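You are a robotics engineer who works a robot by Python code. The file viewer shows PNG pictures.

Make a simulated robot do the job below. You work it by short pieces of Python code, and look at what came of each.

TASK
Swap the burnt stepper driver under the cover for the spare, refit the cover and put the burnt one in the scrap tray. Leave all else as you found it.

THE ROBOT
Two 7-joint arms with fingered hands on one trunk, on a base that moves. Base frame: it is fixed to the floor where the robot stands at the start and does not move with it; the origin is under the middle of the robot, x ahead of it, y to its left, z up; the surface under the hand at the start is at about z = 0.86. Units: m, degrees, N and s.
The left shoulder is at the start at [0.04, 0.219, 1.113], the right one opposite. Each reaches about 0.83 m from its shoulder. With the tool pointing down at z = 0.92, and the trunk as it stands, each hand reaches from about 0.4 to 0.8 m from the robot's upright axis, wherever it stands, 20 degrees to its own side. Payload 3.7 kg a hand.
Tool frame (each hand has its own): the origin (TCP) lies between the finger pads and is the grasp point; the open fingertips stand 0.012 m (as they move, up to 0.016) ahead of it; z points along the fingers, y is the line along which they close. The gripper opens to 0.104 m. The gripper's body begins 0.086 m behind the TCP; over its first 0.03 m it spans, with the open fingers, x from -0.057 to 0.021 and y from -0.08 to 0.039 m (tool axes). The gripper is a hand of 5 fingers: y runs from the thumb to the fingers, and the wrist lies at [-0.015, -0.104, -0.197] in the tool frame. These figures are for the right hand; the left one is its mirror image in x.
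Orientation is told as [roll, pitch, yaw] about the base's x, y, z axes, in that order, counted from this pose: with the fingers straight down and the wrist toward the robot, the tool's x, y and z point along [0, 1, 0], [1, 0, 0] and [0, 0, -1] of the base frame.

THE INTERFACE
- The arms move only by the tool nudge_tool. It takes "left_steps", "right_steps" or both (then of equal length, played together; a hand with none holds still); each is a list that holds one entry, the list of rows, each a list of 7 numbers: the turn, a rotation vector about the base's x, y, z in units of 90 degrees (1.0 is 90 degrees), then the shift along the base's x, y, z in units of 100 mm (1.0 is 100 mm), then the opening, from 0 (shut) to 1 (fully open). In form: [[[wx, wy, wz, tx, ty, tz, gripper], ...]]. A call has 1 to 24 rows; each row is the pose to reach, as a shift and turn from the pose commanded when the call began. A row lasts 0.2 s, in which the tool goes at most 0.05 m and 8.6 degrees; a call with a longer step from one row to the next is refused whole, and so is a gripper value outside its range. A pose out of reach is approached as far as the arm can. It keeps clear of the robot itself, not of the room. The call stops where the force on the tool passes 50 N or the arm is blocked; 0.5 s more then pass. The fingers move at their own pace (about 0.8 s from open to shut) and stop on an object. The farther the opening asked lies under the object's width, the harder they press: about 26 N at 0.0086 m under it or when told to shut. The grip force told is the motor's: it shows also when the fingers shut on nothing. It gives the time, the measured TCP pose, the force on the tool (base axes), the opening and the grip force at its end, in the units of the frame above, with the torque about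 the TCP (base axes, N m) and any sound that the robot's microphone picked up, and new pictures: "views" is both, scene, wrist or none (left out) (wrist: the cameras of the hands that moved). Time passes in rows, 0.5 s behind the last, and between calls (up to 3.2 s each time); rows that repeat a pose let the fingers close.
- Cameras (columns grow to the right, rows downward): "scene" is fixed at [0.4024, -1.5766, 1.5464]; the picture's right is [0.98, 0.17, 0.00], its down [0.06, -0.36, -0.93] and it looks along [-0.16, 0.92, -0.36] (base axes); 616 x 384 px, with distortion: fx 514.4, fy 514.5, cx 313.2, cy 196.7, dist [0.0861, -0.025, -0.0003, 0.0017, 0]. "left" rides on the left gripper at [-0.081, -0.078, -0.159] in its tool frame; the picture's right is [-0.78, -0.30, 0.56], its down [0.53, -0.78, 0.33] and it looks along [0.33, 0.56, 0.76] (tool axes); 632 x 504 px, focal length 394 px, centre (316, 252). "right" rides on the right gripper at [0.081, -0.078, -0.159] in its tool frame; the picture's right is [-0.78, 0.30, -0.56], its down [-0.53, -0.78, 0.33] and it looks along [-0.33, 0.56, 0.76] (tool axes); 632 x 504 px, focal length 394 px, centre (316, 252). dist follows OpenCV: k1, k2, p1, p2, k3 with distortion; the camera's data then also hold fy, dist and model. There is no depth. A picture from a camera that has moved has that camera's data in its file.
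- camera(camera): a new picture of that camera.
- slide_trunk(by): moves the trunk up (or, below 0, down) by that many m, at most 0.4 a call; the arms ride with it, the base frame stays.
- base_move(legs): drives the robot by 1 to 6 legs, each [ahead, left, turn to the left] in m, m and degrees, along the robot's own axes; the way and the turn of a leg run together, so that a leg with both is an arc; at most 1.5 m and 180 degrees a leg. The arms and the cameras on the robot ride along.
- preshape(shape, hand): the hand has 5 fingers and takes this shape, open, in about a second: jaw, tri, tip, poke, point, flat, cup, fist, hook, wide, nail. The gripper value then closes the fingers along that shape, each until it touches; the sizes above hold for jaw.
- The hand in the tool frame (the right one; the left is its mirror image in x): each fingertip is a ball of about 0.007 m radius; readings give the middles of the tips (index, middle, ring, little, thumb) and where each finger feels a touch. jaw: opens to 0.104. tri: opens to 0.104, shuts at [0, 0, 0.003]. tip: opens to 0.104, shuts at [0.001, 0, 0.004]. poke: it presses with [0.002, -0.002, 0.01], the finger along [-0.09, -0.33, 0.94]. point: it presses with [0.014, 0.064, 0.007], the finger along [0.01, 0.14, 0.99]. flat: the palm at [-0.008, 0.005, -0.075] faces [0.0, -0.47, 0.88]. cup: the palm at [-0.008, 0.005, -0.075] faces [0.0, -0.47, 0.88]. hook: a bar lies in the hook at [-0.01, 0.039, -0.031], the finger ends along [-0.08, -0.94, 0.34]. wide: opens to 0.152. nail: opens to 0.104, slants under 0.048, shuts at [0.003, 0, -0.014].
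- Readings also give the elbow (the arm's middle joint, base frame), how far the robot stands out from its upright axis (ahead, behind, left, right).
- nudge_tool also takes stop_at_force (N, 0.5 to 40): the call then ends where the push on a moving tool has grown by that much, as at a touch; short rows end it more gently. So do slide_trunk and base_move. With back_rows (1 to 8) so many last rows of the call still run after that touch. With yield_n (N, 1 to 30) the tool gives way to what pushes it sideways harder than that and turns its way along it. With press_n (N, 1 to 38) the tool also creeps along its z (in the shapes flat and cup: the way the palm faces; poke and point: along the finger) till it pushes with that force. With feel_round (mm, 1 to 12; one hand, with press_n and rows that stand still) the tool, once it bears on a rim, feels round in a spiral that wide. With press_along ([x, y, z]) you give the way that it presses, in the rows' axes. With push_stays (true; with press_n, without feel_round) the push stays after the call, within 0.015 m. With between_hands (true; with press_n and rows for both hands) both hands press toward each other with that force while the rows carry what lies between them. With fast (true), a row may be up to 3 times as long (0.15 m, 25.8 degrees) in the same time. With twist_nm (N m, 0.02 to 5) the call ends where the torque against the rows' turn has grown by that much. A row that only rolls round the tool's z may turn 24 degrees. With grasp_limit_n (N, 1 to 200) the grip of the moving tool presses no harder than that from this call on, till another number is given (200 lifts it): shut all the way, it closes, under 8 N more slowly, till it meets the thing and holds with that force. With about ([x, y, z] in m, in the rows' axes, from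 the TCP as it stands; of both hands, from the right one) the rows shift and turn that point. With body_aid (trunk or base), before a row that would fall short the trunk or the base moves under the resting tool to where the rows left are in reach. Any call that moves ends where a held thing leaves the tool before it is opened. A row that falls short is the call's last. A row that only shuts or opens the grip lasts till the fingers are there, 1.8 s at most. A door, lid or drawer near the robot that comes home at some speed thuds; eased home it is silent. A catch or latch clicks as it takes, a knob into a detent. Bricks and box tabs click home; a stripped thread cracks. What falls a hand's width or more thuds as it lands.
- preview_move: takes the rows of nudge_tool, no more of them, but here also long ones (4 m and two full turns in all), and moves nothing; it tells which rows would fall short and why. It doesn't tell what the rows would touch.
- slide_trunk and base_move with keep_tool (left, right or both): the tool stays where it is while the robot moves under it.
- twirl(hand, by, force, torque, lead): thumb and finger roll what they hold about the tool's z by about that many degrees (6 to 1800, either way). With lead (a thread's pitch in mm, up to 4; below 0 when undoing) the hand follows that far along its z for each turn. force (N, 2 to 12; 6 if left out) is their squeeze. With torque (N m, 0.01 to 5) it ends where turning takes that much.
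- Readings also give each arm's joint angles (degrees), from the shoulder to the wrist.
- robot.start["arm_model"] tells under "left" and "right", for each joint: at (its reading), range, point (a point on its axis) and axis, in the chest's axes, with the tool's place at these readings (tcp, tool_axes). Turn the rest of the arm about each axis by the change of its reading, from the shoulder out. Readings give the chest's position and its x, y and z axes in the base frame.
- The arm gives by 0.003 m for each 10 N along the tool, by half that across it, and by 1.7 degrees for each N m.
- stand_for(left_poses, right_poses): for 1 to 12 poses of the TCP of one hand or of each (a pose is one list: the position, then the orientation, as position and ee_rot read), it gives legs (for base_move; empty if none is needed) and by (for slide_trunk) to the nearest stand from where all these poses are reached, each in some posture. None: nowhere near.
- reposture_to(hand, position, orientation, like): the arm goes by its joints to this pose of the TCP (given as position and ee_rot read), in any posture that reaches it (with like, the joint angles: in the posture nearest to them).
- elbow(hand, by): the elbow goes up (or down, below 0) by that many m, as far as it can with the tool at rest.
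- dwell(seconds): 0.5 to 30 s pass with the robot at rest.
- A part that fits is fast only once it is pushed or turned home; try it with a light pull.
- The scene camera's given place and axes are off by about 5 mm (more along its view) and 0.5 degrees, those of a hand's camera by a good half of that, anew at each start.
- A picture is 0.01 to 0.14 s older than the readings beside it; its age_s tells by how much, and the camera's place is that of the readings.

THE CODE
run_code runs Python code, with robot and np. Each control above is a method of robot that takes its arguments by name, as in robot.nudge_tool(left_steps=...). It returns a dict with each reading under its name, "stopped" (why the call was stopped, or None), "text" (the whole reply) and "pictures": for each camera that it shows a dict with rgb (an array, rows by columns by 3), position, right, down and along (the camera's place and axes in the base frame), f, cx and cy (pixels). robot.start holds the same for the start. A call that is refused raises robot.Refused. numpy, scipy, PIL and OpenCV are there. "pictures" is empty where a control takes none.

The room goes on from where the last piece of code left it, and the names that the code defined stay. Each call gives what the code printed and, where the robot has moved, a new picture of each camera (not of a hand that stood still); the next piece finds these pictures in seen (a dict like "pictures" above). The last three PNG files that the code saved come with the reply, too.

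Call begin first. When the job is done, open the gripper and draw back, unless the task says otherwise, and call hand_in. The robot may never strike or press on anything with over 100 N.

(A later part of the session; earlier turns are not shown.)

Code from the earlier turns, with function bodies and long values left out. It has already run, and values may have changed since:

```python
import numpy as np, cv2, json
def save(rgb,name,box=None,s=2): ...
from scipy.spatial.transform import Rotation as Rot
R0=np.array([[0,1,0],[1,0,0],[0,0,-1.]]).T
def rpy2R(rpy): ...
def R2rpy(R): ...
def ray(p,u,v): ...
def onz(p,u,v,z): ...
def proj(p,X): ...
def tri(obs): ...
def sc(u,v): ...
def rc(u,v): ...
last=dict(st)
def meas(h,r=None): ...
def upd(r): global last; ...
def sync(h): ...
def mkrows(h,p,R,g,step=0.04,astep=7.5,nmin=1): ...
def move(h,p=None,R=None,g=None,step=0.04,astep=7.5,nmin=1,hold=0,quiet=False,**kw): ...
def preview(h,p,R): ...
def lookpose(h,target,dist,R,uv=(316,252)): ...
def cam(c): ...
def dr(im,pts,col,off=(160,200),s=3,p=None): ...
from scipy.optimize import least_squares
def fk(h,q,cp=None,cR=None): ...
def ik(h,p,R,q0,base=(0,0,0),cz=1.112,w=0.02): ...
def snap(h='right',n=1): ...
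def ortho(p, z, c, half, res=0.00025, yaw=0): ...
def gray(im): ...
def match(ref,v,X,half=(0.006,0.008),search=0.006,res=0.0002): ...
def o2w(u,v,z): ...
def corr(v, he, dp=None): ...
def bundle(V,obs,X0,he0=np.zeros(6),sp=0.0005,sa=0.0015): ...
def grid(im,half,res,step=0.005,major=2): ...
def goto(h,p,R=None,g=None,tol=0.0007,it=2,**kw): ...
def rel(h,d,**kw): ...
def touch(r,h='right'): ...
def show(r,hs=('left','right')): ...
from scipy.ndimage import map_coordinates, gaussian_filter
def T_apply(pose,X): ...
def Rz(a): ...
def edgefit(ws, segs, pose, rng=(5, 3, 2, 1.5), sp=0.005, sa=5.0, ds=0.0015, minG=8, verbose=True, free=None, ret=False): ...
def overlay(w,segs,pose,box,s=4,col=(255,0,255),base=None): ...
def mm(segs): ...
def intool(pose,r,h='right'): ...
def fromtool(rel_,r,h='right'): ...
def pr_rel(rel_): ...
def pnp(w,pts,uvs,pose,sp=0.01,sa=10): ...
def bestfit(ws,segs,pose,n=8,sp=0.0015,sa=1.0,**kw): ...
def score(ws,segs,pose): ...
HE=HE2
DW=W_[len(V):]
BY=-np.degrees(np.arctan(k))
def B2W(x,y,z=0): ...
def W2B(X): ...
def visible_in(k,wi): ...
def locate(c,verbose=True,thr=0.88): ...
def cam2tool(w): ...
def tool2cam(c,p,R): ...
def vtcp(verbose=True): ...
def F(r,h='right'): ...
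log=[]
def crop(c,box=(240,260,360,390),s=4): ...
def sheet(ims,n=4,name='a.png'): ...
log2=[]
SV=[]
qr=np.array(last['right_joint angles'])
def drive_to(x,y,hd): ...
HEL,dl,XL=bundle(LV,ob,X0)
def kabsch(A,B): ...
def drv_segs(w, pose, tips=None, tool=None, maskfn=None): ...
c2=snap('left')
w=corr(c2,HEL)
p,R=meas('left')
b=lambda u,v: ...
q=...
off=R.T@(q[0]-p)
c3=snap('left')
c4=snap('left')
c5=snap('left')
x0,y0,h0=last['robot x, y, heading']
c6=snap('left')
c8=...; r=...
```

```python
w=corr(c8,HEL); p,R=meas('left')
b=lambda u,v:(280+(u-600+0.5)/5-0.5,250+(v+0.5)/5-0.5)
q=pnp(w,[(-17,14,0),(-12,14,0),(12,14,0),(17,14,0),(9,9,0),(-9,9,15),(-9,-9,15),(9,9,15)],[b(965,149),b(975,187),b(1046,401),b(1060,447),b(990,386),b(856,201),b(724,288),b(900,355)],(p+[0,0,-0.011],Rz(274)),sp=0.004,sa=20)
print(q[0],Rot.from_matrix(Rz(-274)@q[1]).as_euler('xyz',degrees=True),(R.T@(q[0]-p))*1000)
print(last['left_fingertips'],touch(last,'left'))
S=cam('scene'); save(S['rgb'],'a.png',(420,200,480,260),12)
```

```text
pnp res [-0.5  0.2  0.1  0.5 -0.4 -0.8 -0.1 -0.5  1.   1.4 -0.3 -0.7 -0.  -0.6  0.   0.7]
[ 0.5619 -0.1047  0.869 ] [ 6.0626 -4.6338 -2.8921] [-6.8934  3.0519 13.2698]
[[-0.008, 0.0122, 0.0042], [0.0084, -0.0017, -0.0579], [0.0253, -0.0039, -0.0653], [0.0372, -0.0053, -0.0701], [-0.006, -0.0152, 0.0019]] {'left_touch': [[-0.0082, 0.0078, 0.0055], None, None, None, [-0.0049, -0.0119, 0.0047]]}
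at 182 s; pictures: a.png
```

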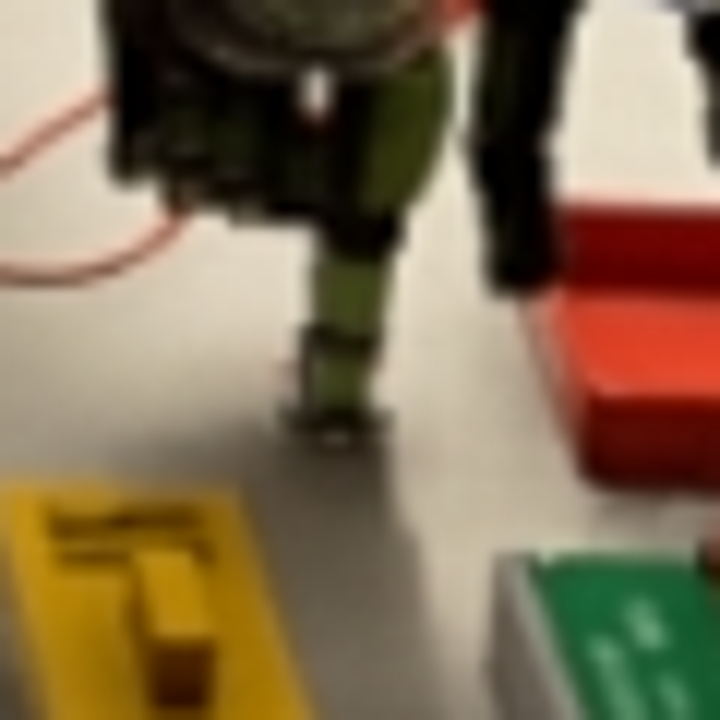

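```python
r=move('left',g=0.16,hold=2); print(r['left_fingertips'],touch(r,'left')); c9=snap('left')
r=move('left',g=0.34,hold=3); print(r['left_fingertips'],touch(r,'left')); c10=snap('left')
r=rel('left',[0,0,0.03],step=0.006,hold=1); c11=snap('left')
sheet([crop(c,(280,250,420,400),4) for c in(c9,c10,c11)],3)
r=rel('left',[0,0,0.07],step=0.02)
```

```text
t 183.7 stopped None {}
  left [0.5557, -0.1073, 0.8833] [-0.1, 0.0, 93.8] F [0.18, -0.18, 0.75] T [-0.03, 0.0, -0.02] open 0.017 gf 0.0
[[-0.0062, 0.0152, 0.0038], [0.0099, -0.0036, -0.0569], [0.0254, -0.0053, -0.0647], [0.0371, -0.006, -0.0699], [-0.0054, -0.0179, 0.0021]] {}
t 185.5 stopped None {}
  left [0.5557, -0.1072, 0.8834] [-0.1, 0.0, 93.8] F [-0.14, -0.14, 0.25] T [-0.04, -0.03, -0.03] open 0.0337 gf 0.0
[[0.0002, 0.0237, 0.0036], [0.0078, -0.0036, -0.0482], [0.0249, -0.0073, -0.0559], [0.0362, -0.0081, -0.062], [-0.0012, -0.0262, 0.0041]] {}
t 187.1 stopped None {}
  left [0.5541, -0.1077, 0.9128] [-0.1, 0.0, 93.8] F [-1.6, 0.1, 0.6] T [-0.01, -0.01, -0.02] open 0.0337 gf 0.1
t 188.3 stopped None {}
  left [0.5544, -0.1078, 0.9825] [-0.1, 0.0, 93.8] F [0.1, 0.4, -0.3] T [0.02, -0.04, 0.02] open 0.0337 gf 0.0
at 188 s; pictures: scene, left, a.png
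```

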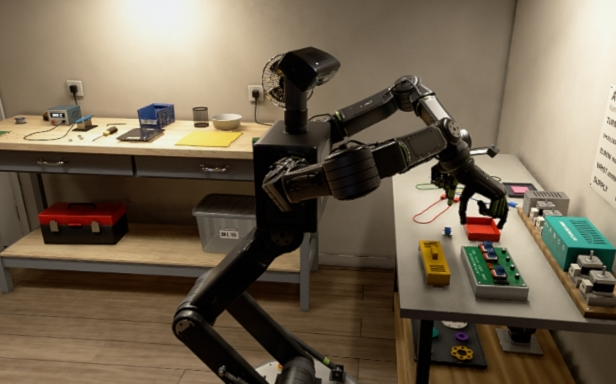

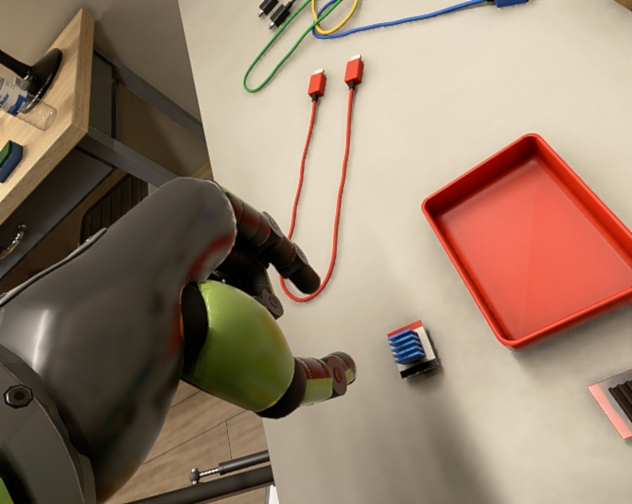

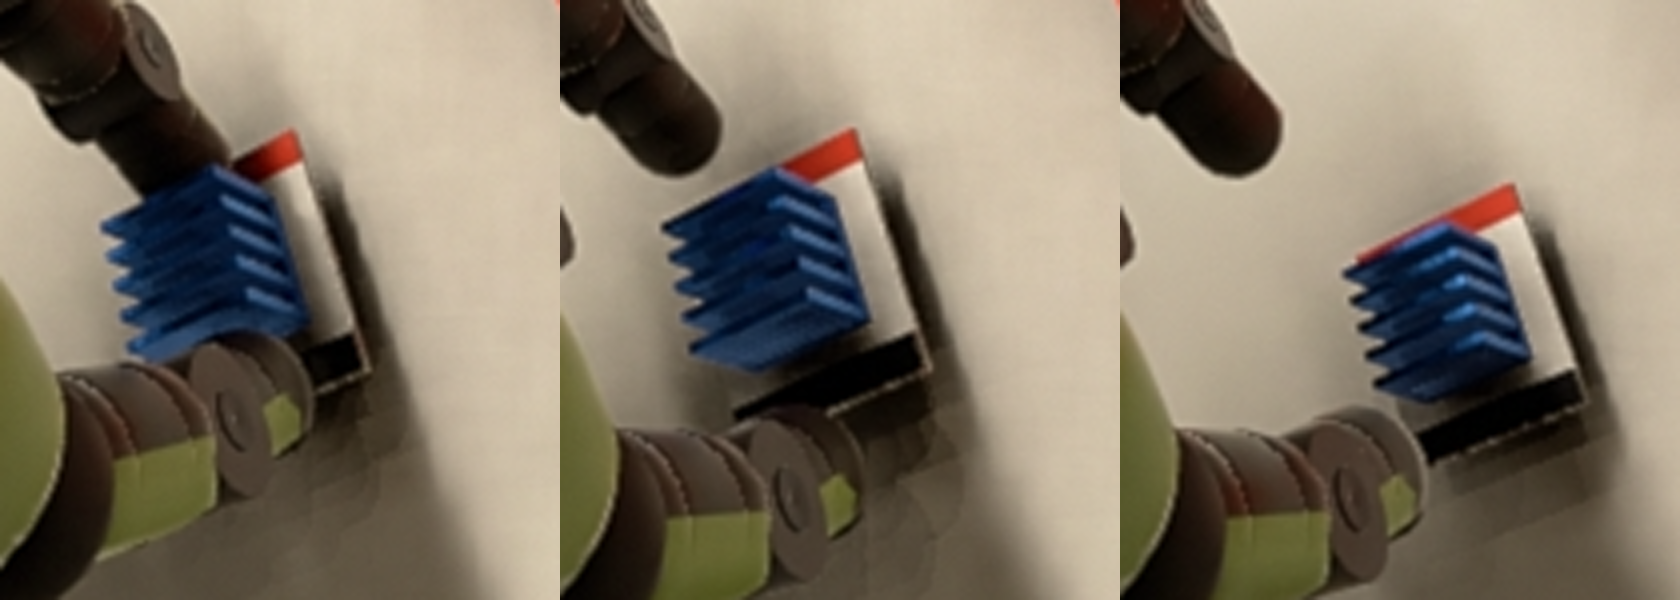

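```python
r=move('left',[0.58,0.12,1.08],[0,0,10])
for base in [(0.1,-0.1,0),(0.1,-0.07,0),(0.1,-0.04,0)]:
    print(base,ik('right',np.array([0.561,-0.107,0.882]),[0,0,-88],qr,base),ik('right',np.array([0.6556,-0.3616,0.92]),[0,0,4.2],qr,base))
r=drive_to(0.1,-0.07,0)
SP2=np.array([0.561,-0.107,0.8698])
RV=[]
for R_,d,uv in [([0,0,-20],0.27,(220,280)),([0,0,-55],0.27,(220,280)),([0,0,-88],0.26,(240,300))]:
    p=lookpose('right',SP2,d,R_,uv); t=preview('right',p,R_); print(p,t.split('\n')[0])
```

```text
t 191.8 stopped None {}
  left [0.5792, 0.1234, 1.0824] [0.1, 0.2, 10.1] F [0.9, -0.7, 0.0] T [0.0, 0.0, 0.01] open 0.0337 gf 0.1
(0.1, -0.1, 0) (array([ 105.,   -8., -118.,   73.,  -77.,  102.,  -19.]), 0.001, 13.0) (array([  93.,   57.,  -93.,  101., -114.,   61., -133.]), 0.0, 39.0)
(0.1, -0.07, 0) (array([ 107.,   -3., -120.,   79.,  -77.,  100.,  -18.]), 0.001, 15.0) (array([  92.,   60.,  -92.,   99., -112.,   60., -139.]), 0.0, 33.0)
(0.1, -0.04, 0) (array([ 108.,    2., -121.,   84.,  -78.,   98.,  -18.]), 0.0, 17.0) (array([  91.,   63.,  -91.,   97., -110.,   59., -144.]), 0.0, 28.0)
t 193.8 stopped None {}
  left [0.5856, 0.2758, 1.0795] [0.0, 0.4, 9.0] F [0.6, 0.6, -0.1] T [-0.02, -0.02, 0.01] open 0.0337 gf 0.0
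  right [0.5913, -0.2962, 1.0596] [-0.4, -0.1, -10.4] F [-0.7, -0.1, 0.2] T [0.0, 0.0, -0.01] open 0.0607 gf 0.0
[0.1017, -0.0683, -0.3]
[ 0.5166 -0.1272  0.9534] every row is in reach
[ 0.5131 -0.0981  0.9534] every row is in reach
[ 0.5413 -0.0826  0.9429] every row is in reach
at 194 s; pictures: scene, right, left
```

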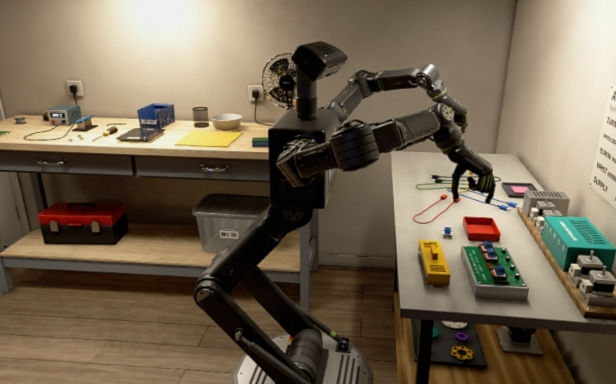

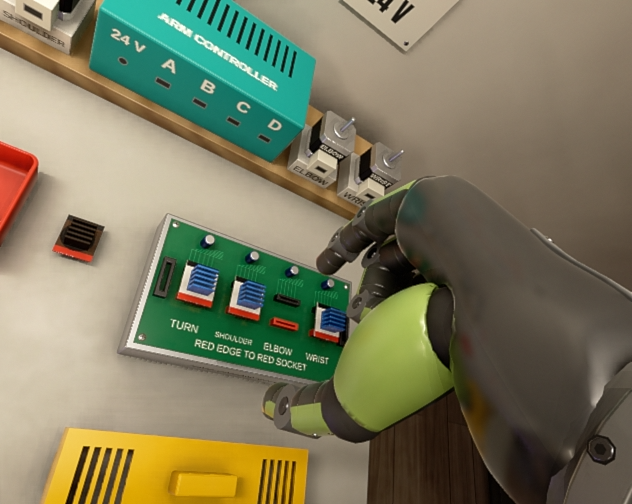

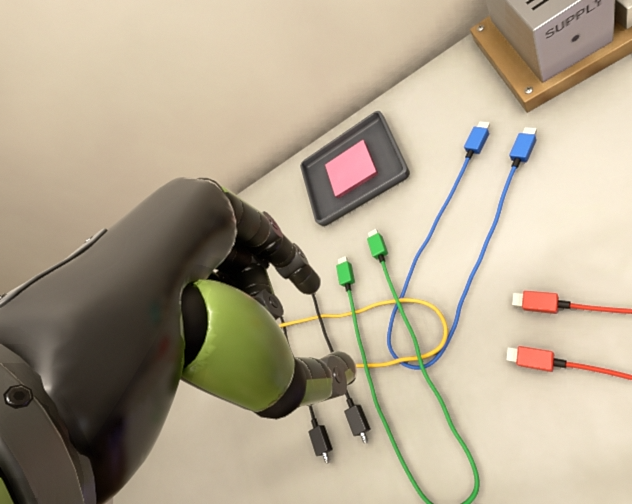

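```python
r=move('left',[0.56,0.36,1.08],[0,0,10],quiet=True)
c,w,p,R=vtcp()
r=move('right',[0.54,-0.16,1.0],[0,0,-15],g=0.45,quiet=True)
for R_,d,uv in [([0,0,-20],0.27,(220,280)),([0,0,-55],0.27,(220,280)),([0,0,-88],0.26,(240,300))]:
    p=lookpose('right',SP2,d,R_,uv); r=move('right',p,R_,step=0.02,hold=2); print(r['right_joint angles'])
    RV.append(corr(snap(),HE))
sheet([grid(ortho(c,0.8698,SP2,(0.03,0.03),0.0001),(0.03,0.03),0.0001) for c in RV],3,'b.png')
```

```text
locate n 10 res px 0.031 dp mm [-1.33  1.21  0.21] deg [-0.05 -0.03 -0.06]
  vision TCP [ 0.5912 -0.297   1.0602] [ -0.26  -0.1  -10.46] board [-59.55  46.45 164.71]
t 198.4 stopped None {}
  right [0.5166, -0.1286, 0.9543] [0.1, 0.1, -20.2] F [-0.54, 0.05, -0.33] T [0.03, 0.01, -0.01] open 0.0467 gf 0.1
[116.8, 20.9, -110.5, 123.1, -106.9, 86.5, -57.8]
t 200.0 stopped None {}
  right [0.5128, -0.0994, 0.954] [-0.1, 0.1, -54.9] F [-0.34, 0.09, -0.16] T [0.0, 0.02, 0.0] open 0.0467 gf 0.1
[114.6, 5.7, -108.5, 105.9, -88.8, 100.9, -31.0]
t 202.2 stopped None {}
  right [0.5413, -0.085, 0.9437] [0.0, -0.3, -87.8] F [0.07, 0.14, -0.06] T [0.04, 0.0, 0.01] open 0.0467 gf 0.1
[107.2, -2.3, -107.8, 81.5, -78.7, 111.2, -14.5]
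at 202 s; pictures: scene, right, left, b.png
```

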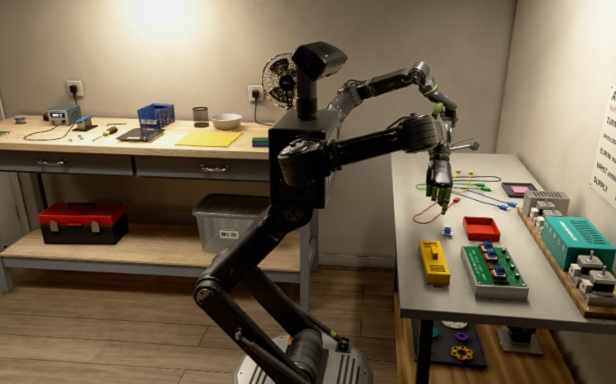

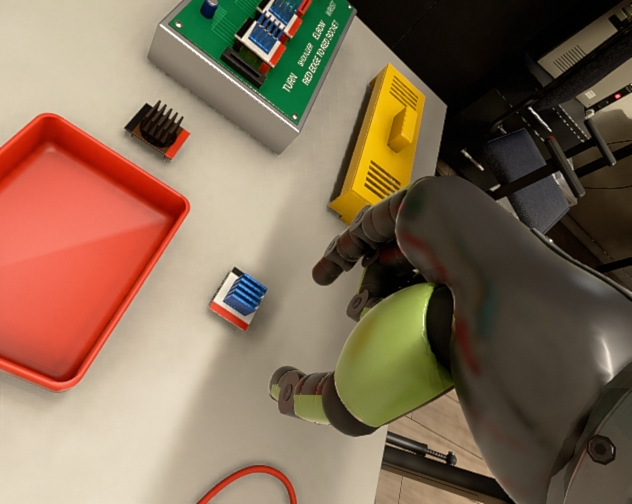

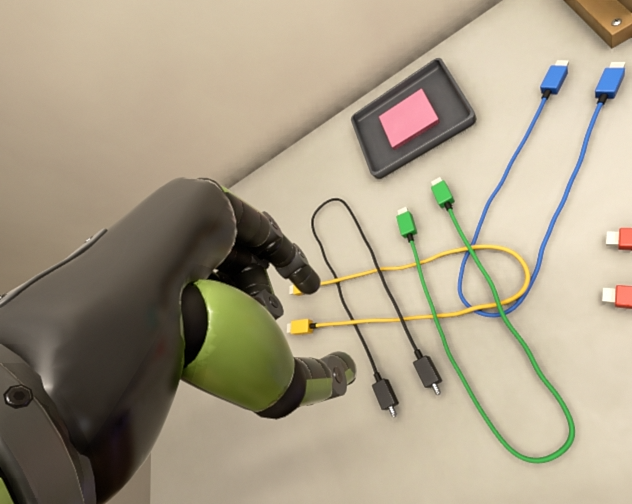

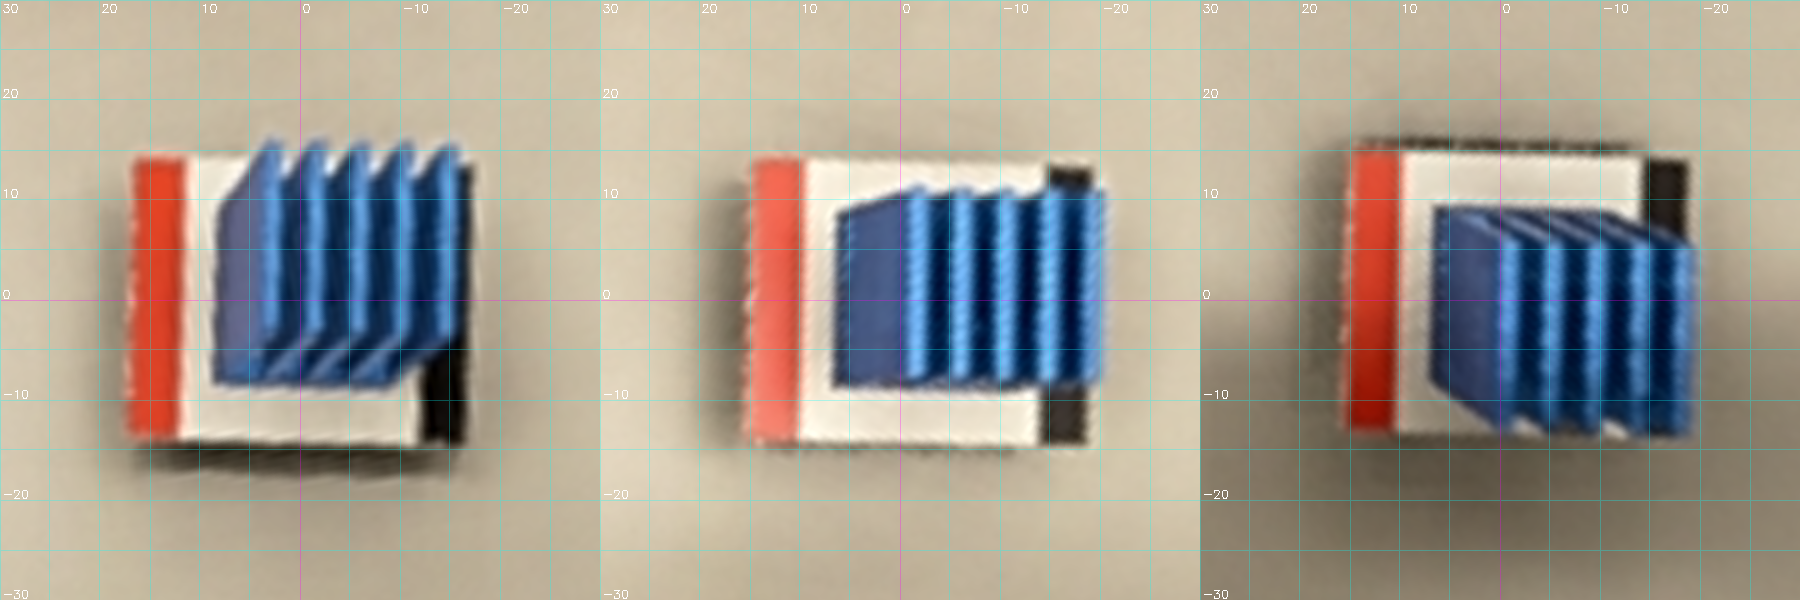

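```python
def handmask(w,r):
    p,R=cam2tool(w); tips=p+np.array(r['right_fingertips'])@R.T; uv=proj(w,tips)
    def dseg(Q,a,b):
        t=np.clip((Q-a)@(b-a)/((b-a)@(b-a)),0,1); return np.linalg.norm(Q-a-t[:,None]*(b-a),axis=1)
    def f(Q,P):
        m=dseg(Q,uv[4]+[0,-1],np.array([370,372.]))<22
        m|=(dseg(Q,uv[0],np.array([370,225.]))<16.5)&(P[:,2]<14)&(P[:,0]>8)
        return m
    return f
def fitdrv(w,r,pose,sp=(0.003,0.003,0.0003),sa=(0.3,0.3,3),n=6,box=None):
    sg=[drv_segs(w,pose,maskfn=handmask(w,r))]
    best=None; rs=np.random.RandomState(1)
    for i in range(n):
        p0=pose if i==0 else (pose[0]+rs.randn(3)*np.minimum(sp,0.001),Rot.from_rotvec(rs.randn(3)*np.radians(np.minimum(sa,1.5))).as_matrix()@pose[1])
        q=edgefit([w],sg,p0,rng=(3,2,1.5),ds=0.0008,sp=np.array(sp),sa=np.array(sa),verbose=False); s=score([w],sg,q)
        if best is None or s>best[0]: best=(s,q)
    q=best[1]; sg=[drv_segs(w,q,maskfn=handmask(w,r))]
    q=edgefit([w],sg,q,rng=(1.5,1.5),ds=0.0008,sp=np.array(sp),sa=np.array(sa))
    u=proj(w,q[0])[0].astype(int); box=(u[0]-50,u[1]-55,u[0]+55,u[1]+50)
    return q,overlay(w,sg[0],q,box,6)
SPQ=(np.array([0.5612,-0.1085,0.8698]),Rz(-91.3))
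r=goto('right',SPQ[0]+[0,0,0.04],[0,0,-91.3],g=0.25,step=0.015,hold=2)
c=snap(); w=corr(c,HE); q,im=fitdrv(w,r,SPQ); p,R=cam2tool(w); print(p,R2rpy(R),'in tool',R.T@(q[0]-p)*1000, r['right_fingertips'])
sheet([im],1)
```

```text
t 204.9 stopped None {}
  right [0.561, -0.1084, 0.9095] [-0.2, -0.3, -91.3] F [0.03, -0.04, -0.17] T [0.0, 0.0, -0.03] open 0.0251 gf 0.1
fit n 174 med|r| 0.16 pos [ 0.5602 -0.1078  0.8703] rpy [ -0.48   1.61 -91.69] sd [0.09 0.11 0.23] [0.13 0.34 0.2 ]
[ 0.5612 -0.1062  0.9089] [ -0.2477  -0.1345 -91.2691] in tool [-0.7972  1.5245 38.6823] [[0.0005, 0.0201, 0.0041], [-0.009, -0.0038, -0.047], [-0.0248, -0.0066, -0.0547], [-0.0364, -0.0075, -0.0625], [-0.0001, -0.0205, 0.0027]]
at 205 s; pictures: scene, right, a.png
```

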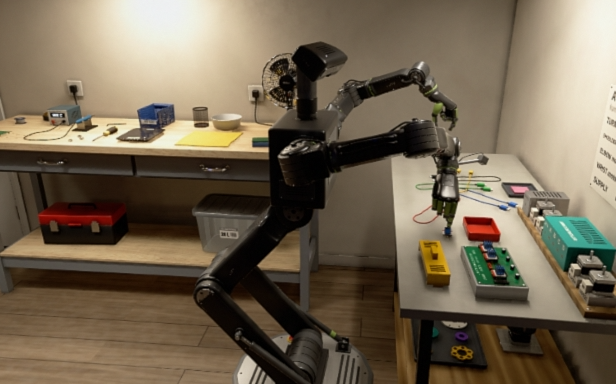

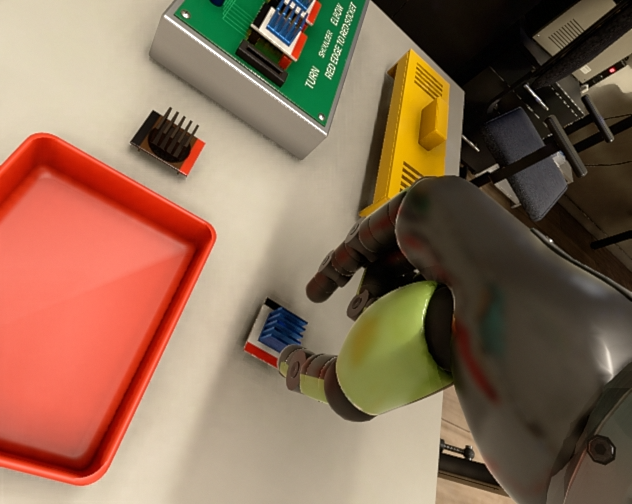

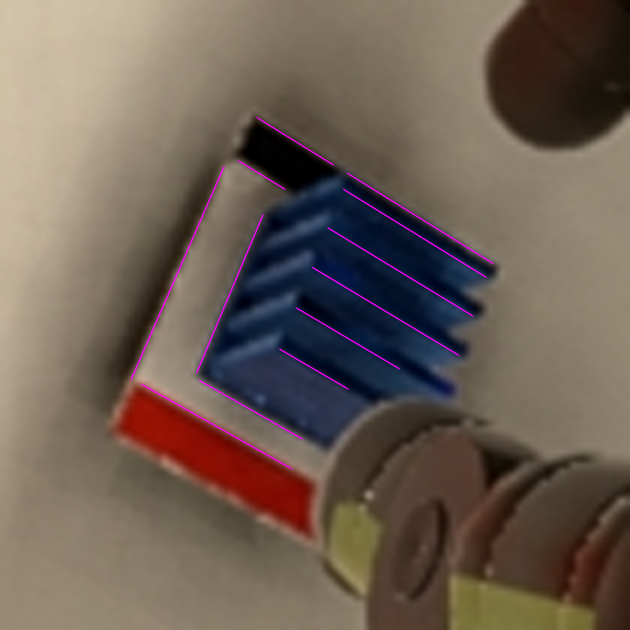

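```python
off=R.T@(q[0]-p)
r=rel('right',R@np.array([off[0],off[1]+0.0004,0])+[0,0,-0.023],step=0.005,hold=2,stop_at_force=2)
c=snap(); w=corr(c,HE); q,im1=fitdrv(w,r,SPQ); p,R=cam2tool(w); off=R.T@(q[0]-p); print('in tool',off*1000)
r=rel('right',R@np.array([off[0],off[1]+0.0004,0])+[0,0,-0.002],hold=2,stop_at_force=2)
for i in range(10):
    r=rel('right',[0,0,-0.0008],hold=2,quiet=True); print(r['right_position'],F(r),touch(r),r['stopped'])
    if touch(r) or F(r)[2]>0.9 or r['stopped']: break
c=snap(); w=corr(c,HE); q,im2=fitdrv(w,r,SPQ); p,R=cam2tool(w); off=R.T@(q[0]-p); print('in tool',off*1000,r['right_fingertips'])
sheet([im1,im2],2)
```

```text
t 206.5 stopped None {}
  right [0.5617, -0.1102, 0.8873] [-0.2, -0.2, -91.3] F [0.41, -0.67, 0.01] T [0.0, -0.01, 0.02] open 0.0251 gf 0.2
fit n 185 med|r| 0.2 pos [ 0.5607 -0.1069  0.8714] rpy [ -0.23   2.18 -91.81] sd [0.13 0.16 0.3 ] [0.14 0.29 0.2 ]
in tool [-0.0592 -1.5161 14.597 ]
t 207.3 stopped None {}
  right [0.5617, -0.1081, 0.8851] [-0.2, -0.2, -91.3] F [0.01, -0.29, 0.05] T [0.01, 0.02, 0.02] open 0.0251 gf 0.1
[0.5601, -0.1087, 0.8829] [0.26 0.09 0.03] {} None
[0.5603, -0.1086, 0.8819] [-0.4  -0.17 -0.12] {} None
[0.5602, -0.1085, 0.8819] [ 0.41  0.09 -0.06] {} None
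[0.5619, -0.109, 0.8817] [0.13 0.06 0.11] {} None
[0.5599, -0.1091, 0.8796] [-0.06 -0.38  0.42] {'right_touch': [[-0.0003, 0.0172, 0.0091], None, None, None, None]} None
fit n 184 med|r| 0.17 pos [ 0.5616 -0.1067  0.871 ] rpy [ -0.33   2.29 -92.05] sd [0.13 0.16 0.28] [0.14 0.27 0.2 ]
in tool [ 0.8008 -0.3257  8.0605] [[0.0005, 0.0201, 0.0041], [-0.009, -0.0038, -0.047], [-0.0248, -0.0066, -0.0547], [-0.0364, -0.0075, -0.0625], [-0.0001, -0.0205, 0.0027]]
at 211 s; pictures: scene, right, a.png
```

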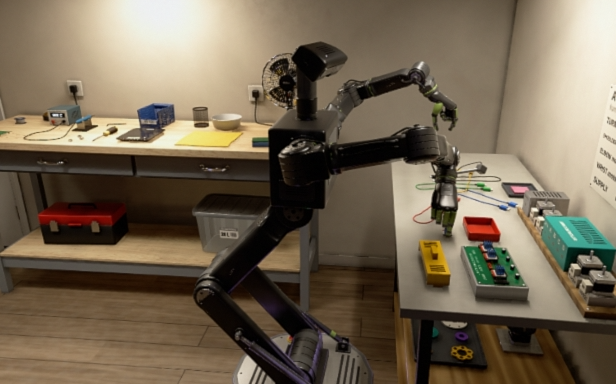

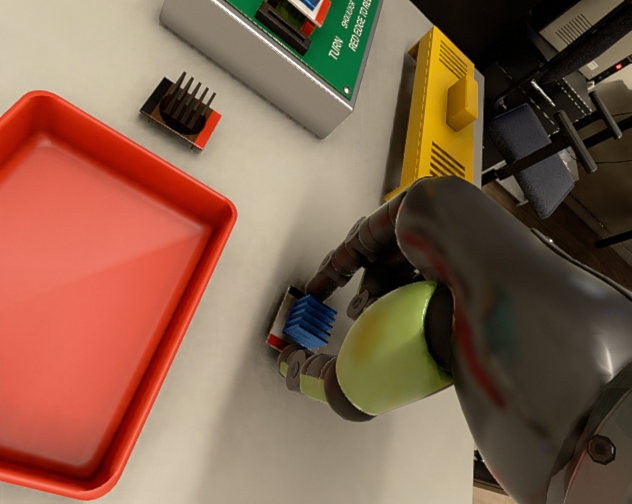

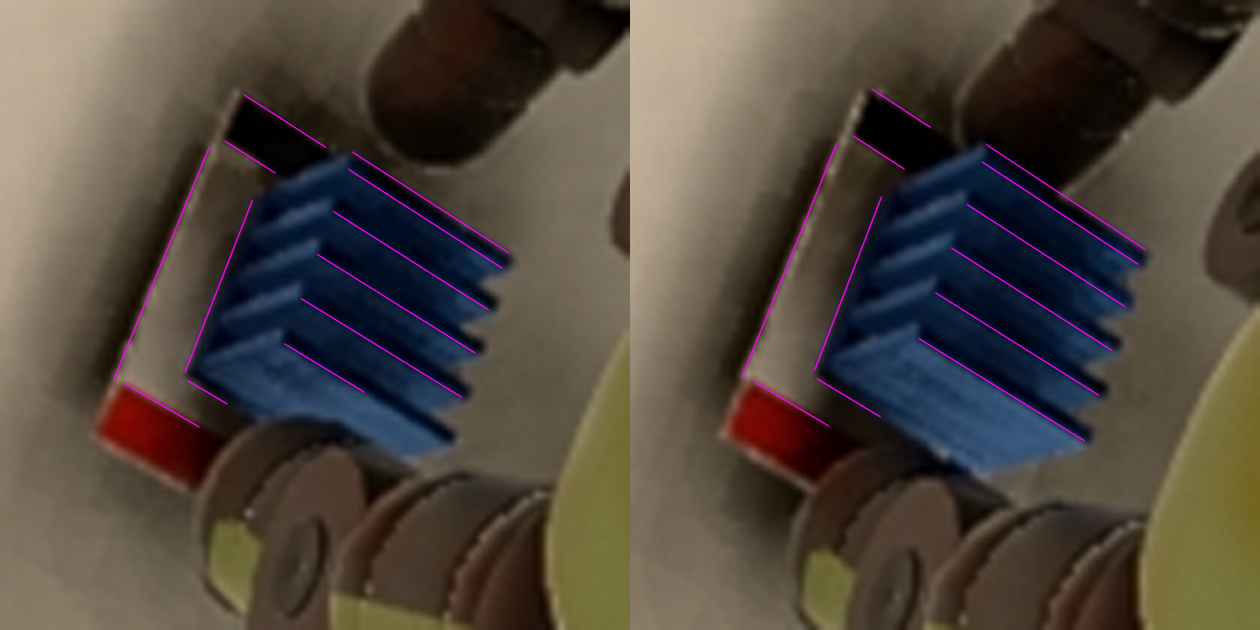

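```python
r=rel('right',[0,0,0.002],hold=2)
r=move('right',g=0.0,hold=3,grasp_limit_n=20); print(r['right_fingertips'],touch(r))
c1=snap()
r=rel('right',[0,0,0.004],hold=2,stop_at_force=6); print(r['right_fingertips'],touch(r))
c2=snap()
r=rel('right',[0,0,0.03],step=0.008,hold=2); print(r['right_fingertips'],touch(r))
c3=snap()
sheet([crop(c,(240,260,360,390),5) for c in(c1,c2,c3)],3)
```

```text
t 211.9 stopped None {}
  right [0.5606, -0.1086, 0.8835] [-0.2, -0.2, -91.3] F [-0.12, 0.17, -0.19] T [0.02, 0.01, 0.01] open 0.0251 gf 0.1
t 213.8 stopped None {}
  right [0.5607, -0.1086, 0.8834] [-0.2, -0.2, -91.3] F [0.15, 0.15, 0.02] T [-0.03, 0.01, -0.01] open 0.0139 gf 20.0
[[0.0013, 0.0118, 0.0028], [-0.0081, -0.0028, -0.0575], [-0.0253, -0.006, -0.0641], [-0.0365, -0.0065, -0.0696], [-0.0003, -0.0138, 0.0025]] {'right_touch': [[0.0012, 0.0089, 0.0041], None, None, None, [-0.0001, -0.0094, 0.0031]]}
t 214.6 stopped None {}
  right [0.5611, -0.1086, 0.8849] [-0.2, -0.2, -91.3] F [-0.04, -0.27, 0.57] T [0.0, 0.02, -0.02] open 0.0139 gf 19.9
[[0.0012, 0.0132, 0.0027], [-0.0074, -0.0015, -0.0587], [-0.0251, -0.0038, -0.0655], [-0.0371, -0.0048, -0.0716], [-0.0003, -0.0138, 0.0025]] {'right_touch': [[0.0008, 0.0091, 0.0039], None, None, None, [-0.0004, -0.0091, 0.0034]]}
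t 215.9 stopped None {}
  right [0.5609, -0.1087, 0.9165] [-0.2, -0.2, -91.3] F [0.2, 0.16, -0.11] T [0.02, 0.01, -0.01] open 0.0139 gf 19.6
[[0.0012, 0.0132, 0.0027], [-0.0074, -0.0015, -0.0587], [-0.0251, -0.0038, -0.0655], [-0.0371, -0.0048, -0.0716], [-0.0003, -0.0138, 0.0025]] {'right_touch': [[0.0018, 0.0093, 0.0042], None, None, None, [-0.0001, -0.0088, 0.0033]]}
at 216 s; pictures: scene, right, a.png
```

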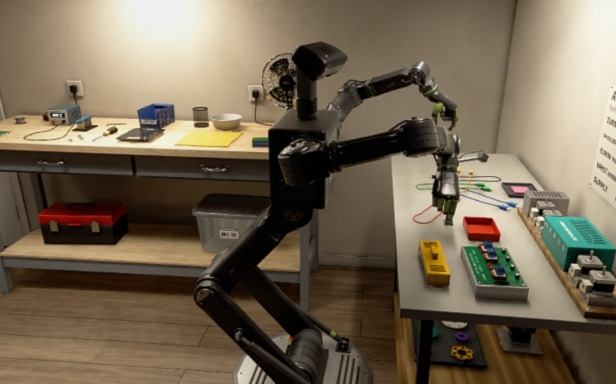

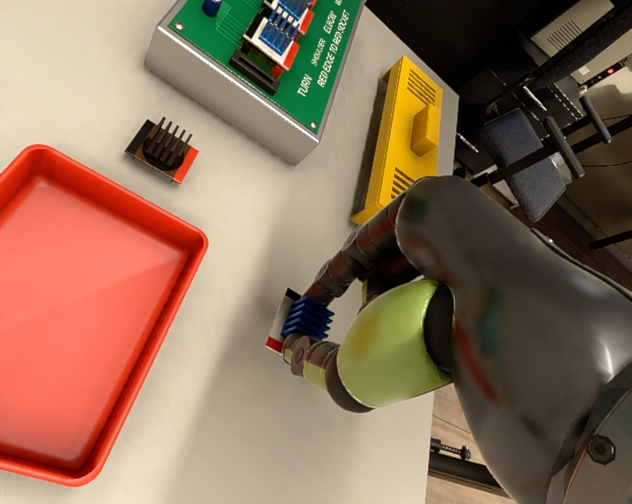

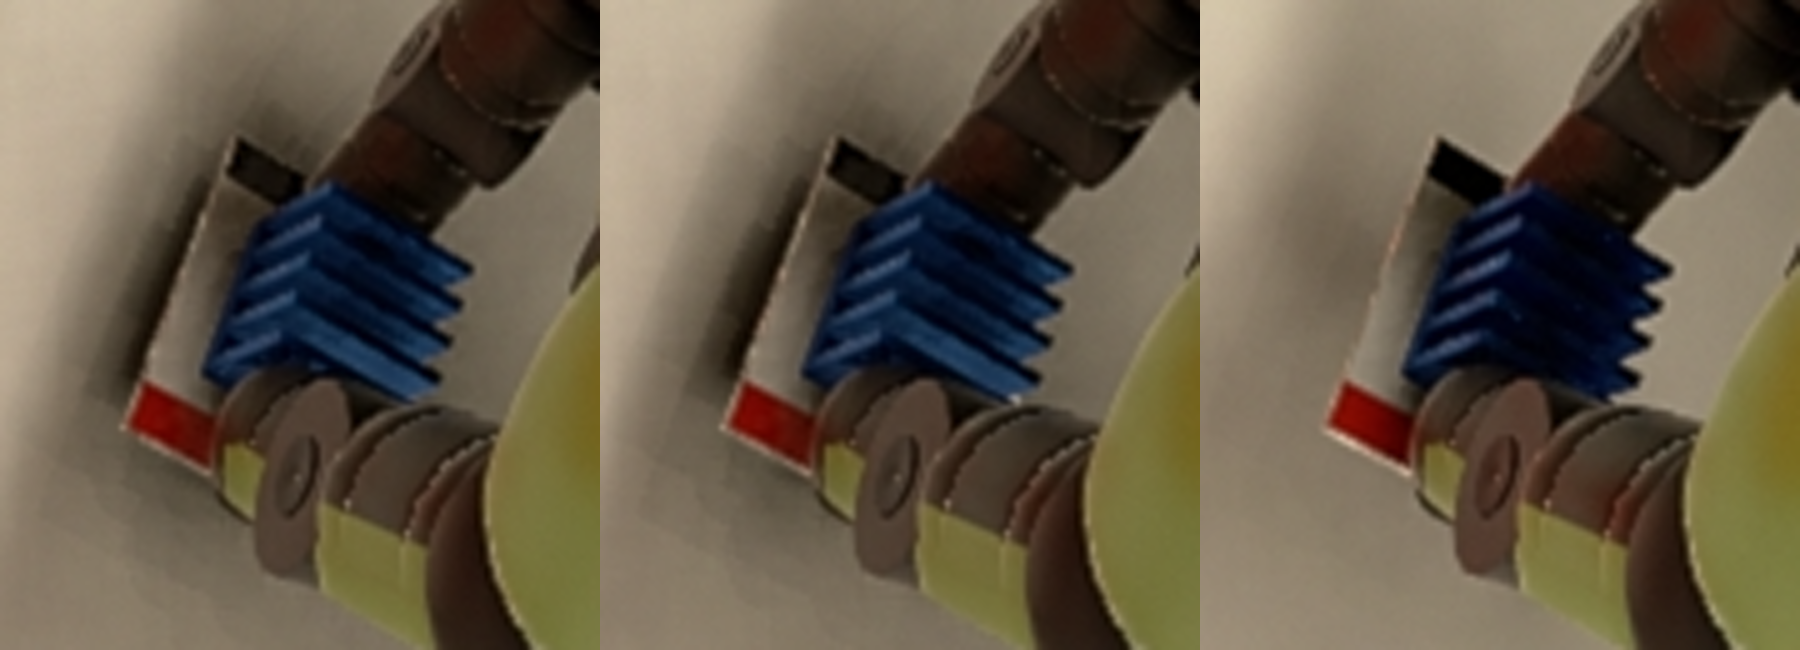

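```python
rg=r; wg=corr(c3,HE); pg,Rg=cam2tool(wg)
q0_=(pg+Rg@np.array([0.0006,-0.0003,0.0128]),Rz(-91.7))
q,im0=fitdrv(wg,rg,q0_,sp=(0.002,0.002,0.0005),sa=(0.3,0.3,2))
REL=(Rg.T@(q[0]-pg),Rg.T@q[1]); pr_rel(REL)
r=move('right',[0.565,-0.13,0.975],step=0.015,quiet=True)
r=move('right',[0.60,-0.25,0.985],[0,0,-40],step=0.02,astep=5,quiet=True)
SOCK=B2W(0,-22.7,13)
r=move('right',SOCK+[0,0,0.06],[0,0,BY],step=0.02,astep=5,hold=2); print(r['right_joint angles'],r['right_fingertips'],touch(r))
c,w,p,R=vtcp()
q,im1=fitdrv(w,r,(p+R@REL[0],R@REL[1]),sp=(0.002,0.002,0.0005),sa=(1,1,2)); pr_rel((R.T@(q[0]-p),R.T@q[1])); print(W2B(q[0]))
sheet([im0,im1],2)
```

```text
fit n 96 med|r| 0.24 pos [ 0.5615 -0.1073  0.9051] rpy [ -2.87   2.72 -91.97] sd [0.2  0.25 0.45] [0.2  0.43 0.3 ]
   in tool [-0.33 -0.52 11.02] [-2.72  2.83 -0.64]
t 223.2 stopped None {}
  right [0.6561, -0.3601, 0.9675] [-0.4, 0.0, 4.0] F [0.31, 0.21, -0.13] T [-0.02, 0.01, -0.03] open 0.0139 gf 20.3
[118.7, 56.8, -120.8, 100.1, -101.4, 52.2, -135.7] [[0.0008, 0.0116, 0.0034], [-0.0074, -0.0015, -0.0587], [-0.0251, -0.0038, -0.0655], [-0.0371, -0.0048, -0.0716], [-0.0003, -0.0138, 0.0025]] {'right_touch': [[0.0011, 0.0089, 0.0034], None, None, None, [0.0001, -0.0088, 0.0026]]}
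locate n 17 res px 0.019 dp mm [-0.07 -0.91 -0.4 ] deg [ 0.02 -0.02  0.07]
  vision TCP [ 0.6558 -0.3589  0.9662] [-0.2  -0.13  4.05] board [  0.36 -19.99  70.67]
fit n 156 med|r| 0.15 pos [ 0.6552 -0.3586  0.9558] rpy [-3.3   2.13  4.3 ] sd [0.2  0.13 0.34] [0.55 0.2  0.26]
   in tool [ 0.38 -0.67 10.42] [-3.09  2.25  0.26]
[ -0.2815 -19.653   60.2514]
at 223 s; pictures: scene, right, a.png
```

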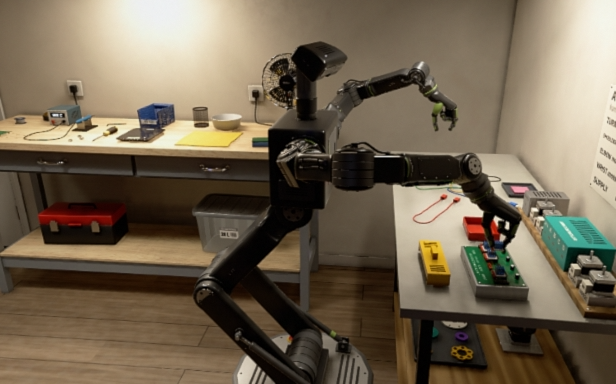

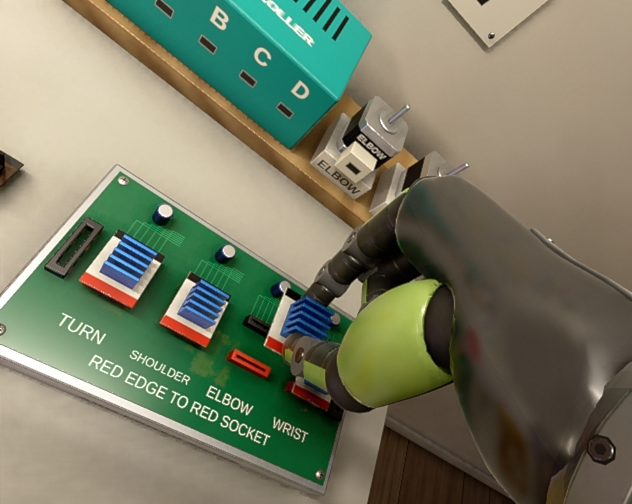

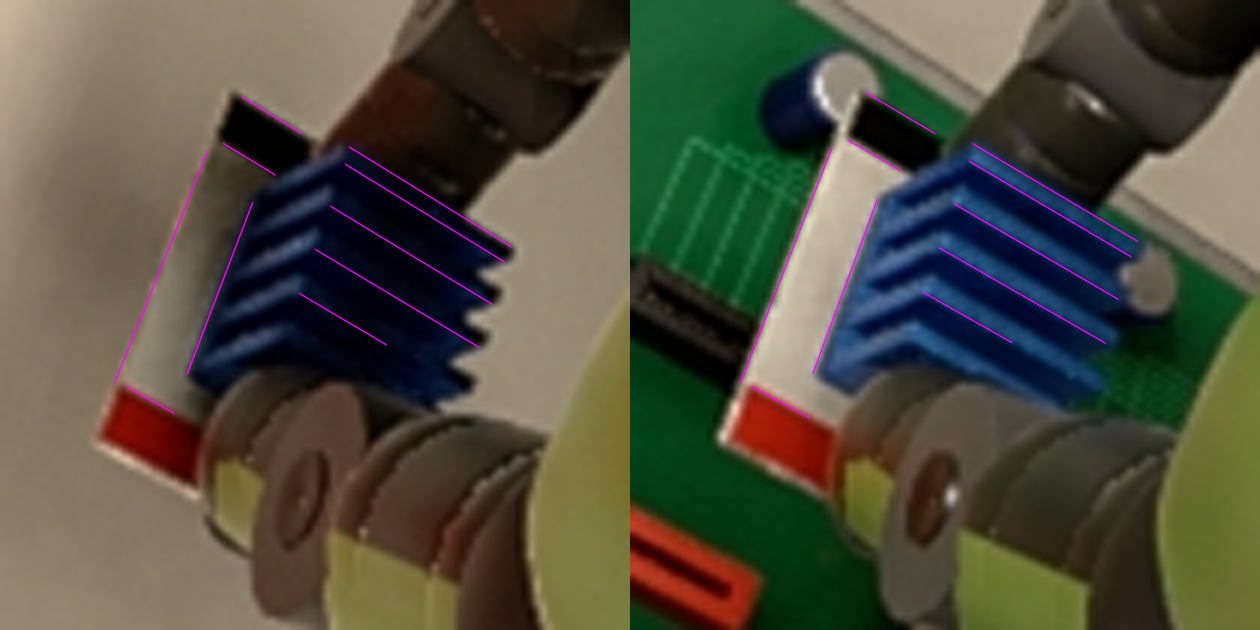

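```python
cur=(r,c,w,p,R)
DIM=dict(H=15.,pitch=4.1,ft=0.8,bx=9.,by=9.,st=12.,L=17.,W=14.,T=1.6,fb=9.,fy=9.)
def model(D,sx,sy):
    L=[((-D['st'],-13.5,0),(-D['st'],13.5,0)),((D['st'],-13.5,0),(D['st'],13.5,0)),
       ((-D['L']*sx,-13.5,0),(-D['L']*sx,13.5,0)),((-11.5,-D['W']*sy,0),(11.5,-D['W']*sy,0)),
       ((-11.5,D['W']*sy,-D['T']),(11.5,D['W']*sy,-D['T'])),
       ((D['bx']*sx,-8,0),(D['bx']*sx,8,0)),((-8,D['by']*sy,0),(8,D['by']*sy,0)),
       ((-D['fb']*sx,-8,D['H']),(-D['fb']*sx,8,D['H']))]
    for k in(-2,-1,0,1,2): L.append(((k*D['pitch']+D['ft']*sx,-8,D['H']),(k*D['pitch']+D['ft']*sx,8,D['H'])))
    L.append(((-D['fb']*sx,D['fy']*sy,3),(-D['fb']*sx,D['fy']*sy,14)))   # far vertical edge
    L.append(((D['bx']*sx,-D['fy']*sy,2),(D['bx']*sx,-D['fy']*sy,14)))   # near vertical edge
    return np.array(L,float)
def samples_(w,pose,D,maskfn=None):
    o=pose[1].T@(w['position']-pose[0])*1000; sx=1 if o[0]>0 else -1; sy=1 if o[1]>0 else -1
    M=model(D,sx,sy); out=[]
    for k,(A,B) in enumerate(M):
        if k in(4,6,13,14) and abs(o[1])<35: continue
        if k in(5,13,14) and abs(o[0])<35: continue
        n=int(np.linalg.norm(B-A)/0.7); t=(np.arange(n)+0.5)/n; P=A+np.outer(t,B-A); vis=np.ones(n,bool)
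        if k<5:
            for s in np.linspace(0.002,0.15,60):
                Q=P+s*(o-P); vis&=~((abs(Q[:,0])<10)&(abs(Q[:,1])<10)&(Q[:,2]>0.5)&(Q[:,2]<16.5))
        if maskfn is not None: vis&=~maskfn(proj(w,T_apply(pose,P/1000)),P)
        out+=[(k,tt) for tt in t[vis]]
    return sx,sy,np.array([o_[0] for o_ in out]),np.array([o_[1] for o_ in out])
def pts_(D,sx,sy,K,T): M=model(D,sx,sy); return (M[K,0]+T[:,None]*(M[K,1]-M[K,0]))/1000,(M[K,1]-M[K,0])
def measure(w,pose,D,k=1.25,maskfn=None,minG=10):
    sx,sy,K,T=samples_(w,pose,D,maskfn); P,dr_=pts_(D,sx,sy,K,T)
    im=gaussian_filter(np.asarray(w['rgb']).astype(float),(0.5,0.5,0))
    uv=proj(w,T_apply(pose,P)); t=proj(w,T_apply(pose,P+dr_*1e-5))-uv; t/=np.linalg.norm(t,axis=1)[:,None]; nn=np.stack([-t[:,1],t[:,0]],1)
    s=np.arange(-k-0.5,k+0.51,0.25); Q=uv[:,None]+s[None,:,None]*nn[:,None]
    prof=np.stack([map_coordinates(im[...,c_],[Q[...,1],Q[...,0]],order=3,mode='nearest') for c_ in range(3)],-1)
    G=np.linalg.norm(prof[:,4:]-prof[:,:-4],axis=-1); s=s[2:-2]; j=np.argmax(G,1); i=np.arange(len(j)); ok=(j>0)&(j<len(s)-1)&(G[i,j]>minG)
    j=np.clip(j,1,len(s)-2); den=G[i,j-1]-2*G[i,j]+G[i,j+1]; off=s[j]+0.25*np.clip(0.5*(G[i,j-1]-G[i,j+1])/np.where(den<0,den,-1e9),-1,1)
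    return dict(w=w,sx=sx,sy=sy,K=K[ok],T=T[ok],q=(uv+off[:,None]*nn)[ok],nn=nn[ok])
def resid(m,pose,D):
    P,_=pts_(D,m['sx'],m['sy'],m['K'],m['T']); return np.sum((proj(m['w'],T_apply(pose,P))-m['q'])*m['nn'],1)
WS=[DW[1],DW[2],DW[3],SV[0],SV[1],log[0][2],log2[3][2],log2[4][2],cur[2]]
keys=list(DIM); x=np.r_[[DIM[k] for k in keys],0,65.4,0,21.4,13]; x00=x.copy()
def unpack(x): return dict(zip(keys,x[:len(keys)])),[(B2W(x[-5],x[-4],x[-1]),Rz(BY)),(B2W(x[-3],x[-2],x[-1]),Rz(BY))]
for it in range(3):
    D,PS=unpack(x); MS=[(measure(w_,PS[j],D),j) for w_ in WS for j in(0,1)]
    def f(x):
        D,PS=unpack(x); return np.r_[np.concatenate([resid(m,PS[j],D) for m,j in MS])/0.2,(x-x00)/1.0]
    s=least_squares(f,x,loss='soft_l1'); x=s.x
print({k:round(v,2) for k,v in unpack(x)[0].items()},x[-5:],np.median(abs(s.fun))*0.2)
DIM2,PS=unpack(x); XSEAT=x[-5:].copy()
```

```text
{'H': np.float64(15.02), 'pitch': np.float64(4.1), 'ft': np.float64(0.48), 'bx': np.float64(8.85), 'by': np.float64(8.85), 'st': np.float64(12.02), 'L': np.float64(16.89), 'W': np.float64(14.16), 'T': np.float64(0.88), 'fb': np.float64(9.31), 'fy': np.float64(8.93)} [ 0.0878 65.6691  0.0473 21.4506 12.6667] 0.08822605216804563
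at 223 s; pictures: none, as the robot has not moved
```

```python
def fit2(w,pose,maskfn=None,sp=(0.002,0.002,0.001),sa=(2,2,2),verbose=True,ks=(2,1.5,1.25)):
    x=np.zeros(6); P=lambda x:(pose[0]+x[:3],Rot.from_rotvec(x[3:]).as_matrix()@pose[1])
    for k in ks:
        m=measure(w,P(x),DIM2,k,maskfn)
        def f(x):
            e=resid(m,P(x),DIM2)/0.2; e=np.sign(e)*np.sqrt(2*(np.sqrt(1+e*e)-1))
            return np.r_[e/2.5,x[:3]/np.array(sp),x[3:]/np.radians(sa)]
        s=least_squares(f,x,x_scale=[1e-3]*3+[1e-2]*3); x=s.x
    q=P(x); sd=np.sqrt(np.diag(np.linalg.inv(s.jac.T@s.jac)))
    if verbose: print('fit2 n',len(m['K']),'med',np.median(abs(resid(m,q,DIM2))).round(3),'board',W2B(q[0]).round(2),'rpy(b)',Rot.from_matrix(Rz(-BY)@q[1]).as_euler('xyz',degrees=True).round(2),'sd',(sd[:3]*1000).round(2),np.degrees(sd[3:]).round(2))
    return q,m
def ov2(w,q,m,s=6):
    u=proj(w,q[0])[0].astype(int); box=(u[0]-55,u[1]-55,u[0]+55,u[1]+55)
    im=cv2.resize(np.asarray(w['rgb'])[box[1]:box[3],box[0]:box[2]],None,fx=s,fy=s,interpolation=cv2.INTER_CUBIC)
    for a in proj(w,T_apply(q,pts_(DIM2,m['sx'],m['sy'],m['K'],m['T'])[0])):
        cv2.circle(im,(int((a[0]-box[0]+0.5)*s),int((a[1]-box[1]+0.5)*s)),1,(255,0,255),-1)
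    return im
r,c,w,p,R=cur
for j in(0,1): fit2(w,PS[j],sp=(0.003,)*3)
qs=(p+R@np.array([0.0006,-0.0003,0.0118]),R@R0.T@Rot.from_euler('xyz',[-1,0.5,0],degrees=True).as_matrix())
for spz in(0.0005,0.005):
    q,m=fit2(w,qs,handmask(w,r),sp=(0.003,0.003,spz),sa=(3,3,3)); pr_rel((R.T@(q[0]-p),R.T@q[1]))
ims=[ov2(w,q,m)]
for cc in(c1,c3):
    w_=corr(cc,HE); p_,R_=cam2tool(w_)
    q_,m_=fit2(w_,(p_+R_@np.array([0.0006,-0.0003,0.0118]),R_@R0.T),handmask(w_,rg),sp=(0.003,0.003,0.002),sa=(3,3,3),verbose=False); pr_rel((R_.T@(q_[0]-p_),R_.T@q_[1])); ims.append(ov2(w_,q_,m_))
sheet(ims,3)
```

```text
fit2 n 238 med 0.051 board [ 0.12 65.72 12.64] rpy(b) [-0.28 -0.05  0.01] sd [0.15 0.07 0.43] [0.94 0.19 0.32]
fit2 n 300 med 0.069 board [-0.   21.5  12.81] rpy(b) [0.24 0.03 0.18] sd [0.14 0.06 0.37] [0.46 0.2  0.23]
fit2 n 188 med 0.121 board [  0.43 -20.13  58.76] rpy(b) [-2.9   1.12  0.33] sd [0.24 0.16 0.39] [0.9  0.28 0.41]
   in tool [-0.09  0.04 11.91] [-2.7   1.24  0.48]
fit2 n 188 med 0.116 board [  0.54 -20.21  58.56] rpy(b) [-2.92  1.09  0.36] sd [0.35 0.23 0.59] [0.91 0.29 0.42]
   in tool [-0.17  0.15 12.11] [-2.72  1.22  0.51]
   in tool [ 0.25 -0.48 11.03] [-1.05  2.53  0.57]
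   in tool [-0.79  0.36 12.64] [-2.43  1.7   0.28]
at 223 s; pictures: a.png
```

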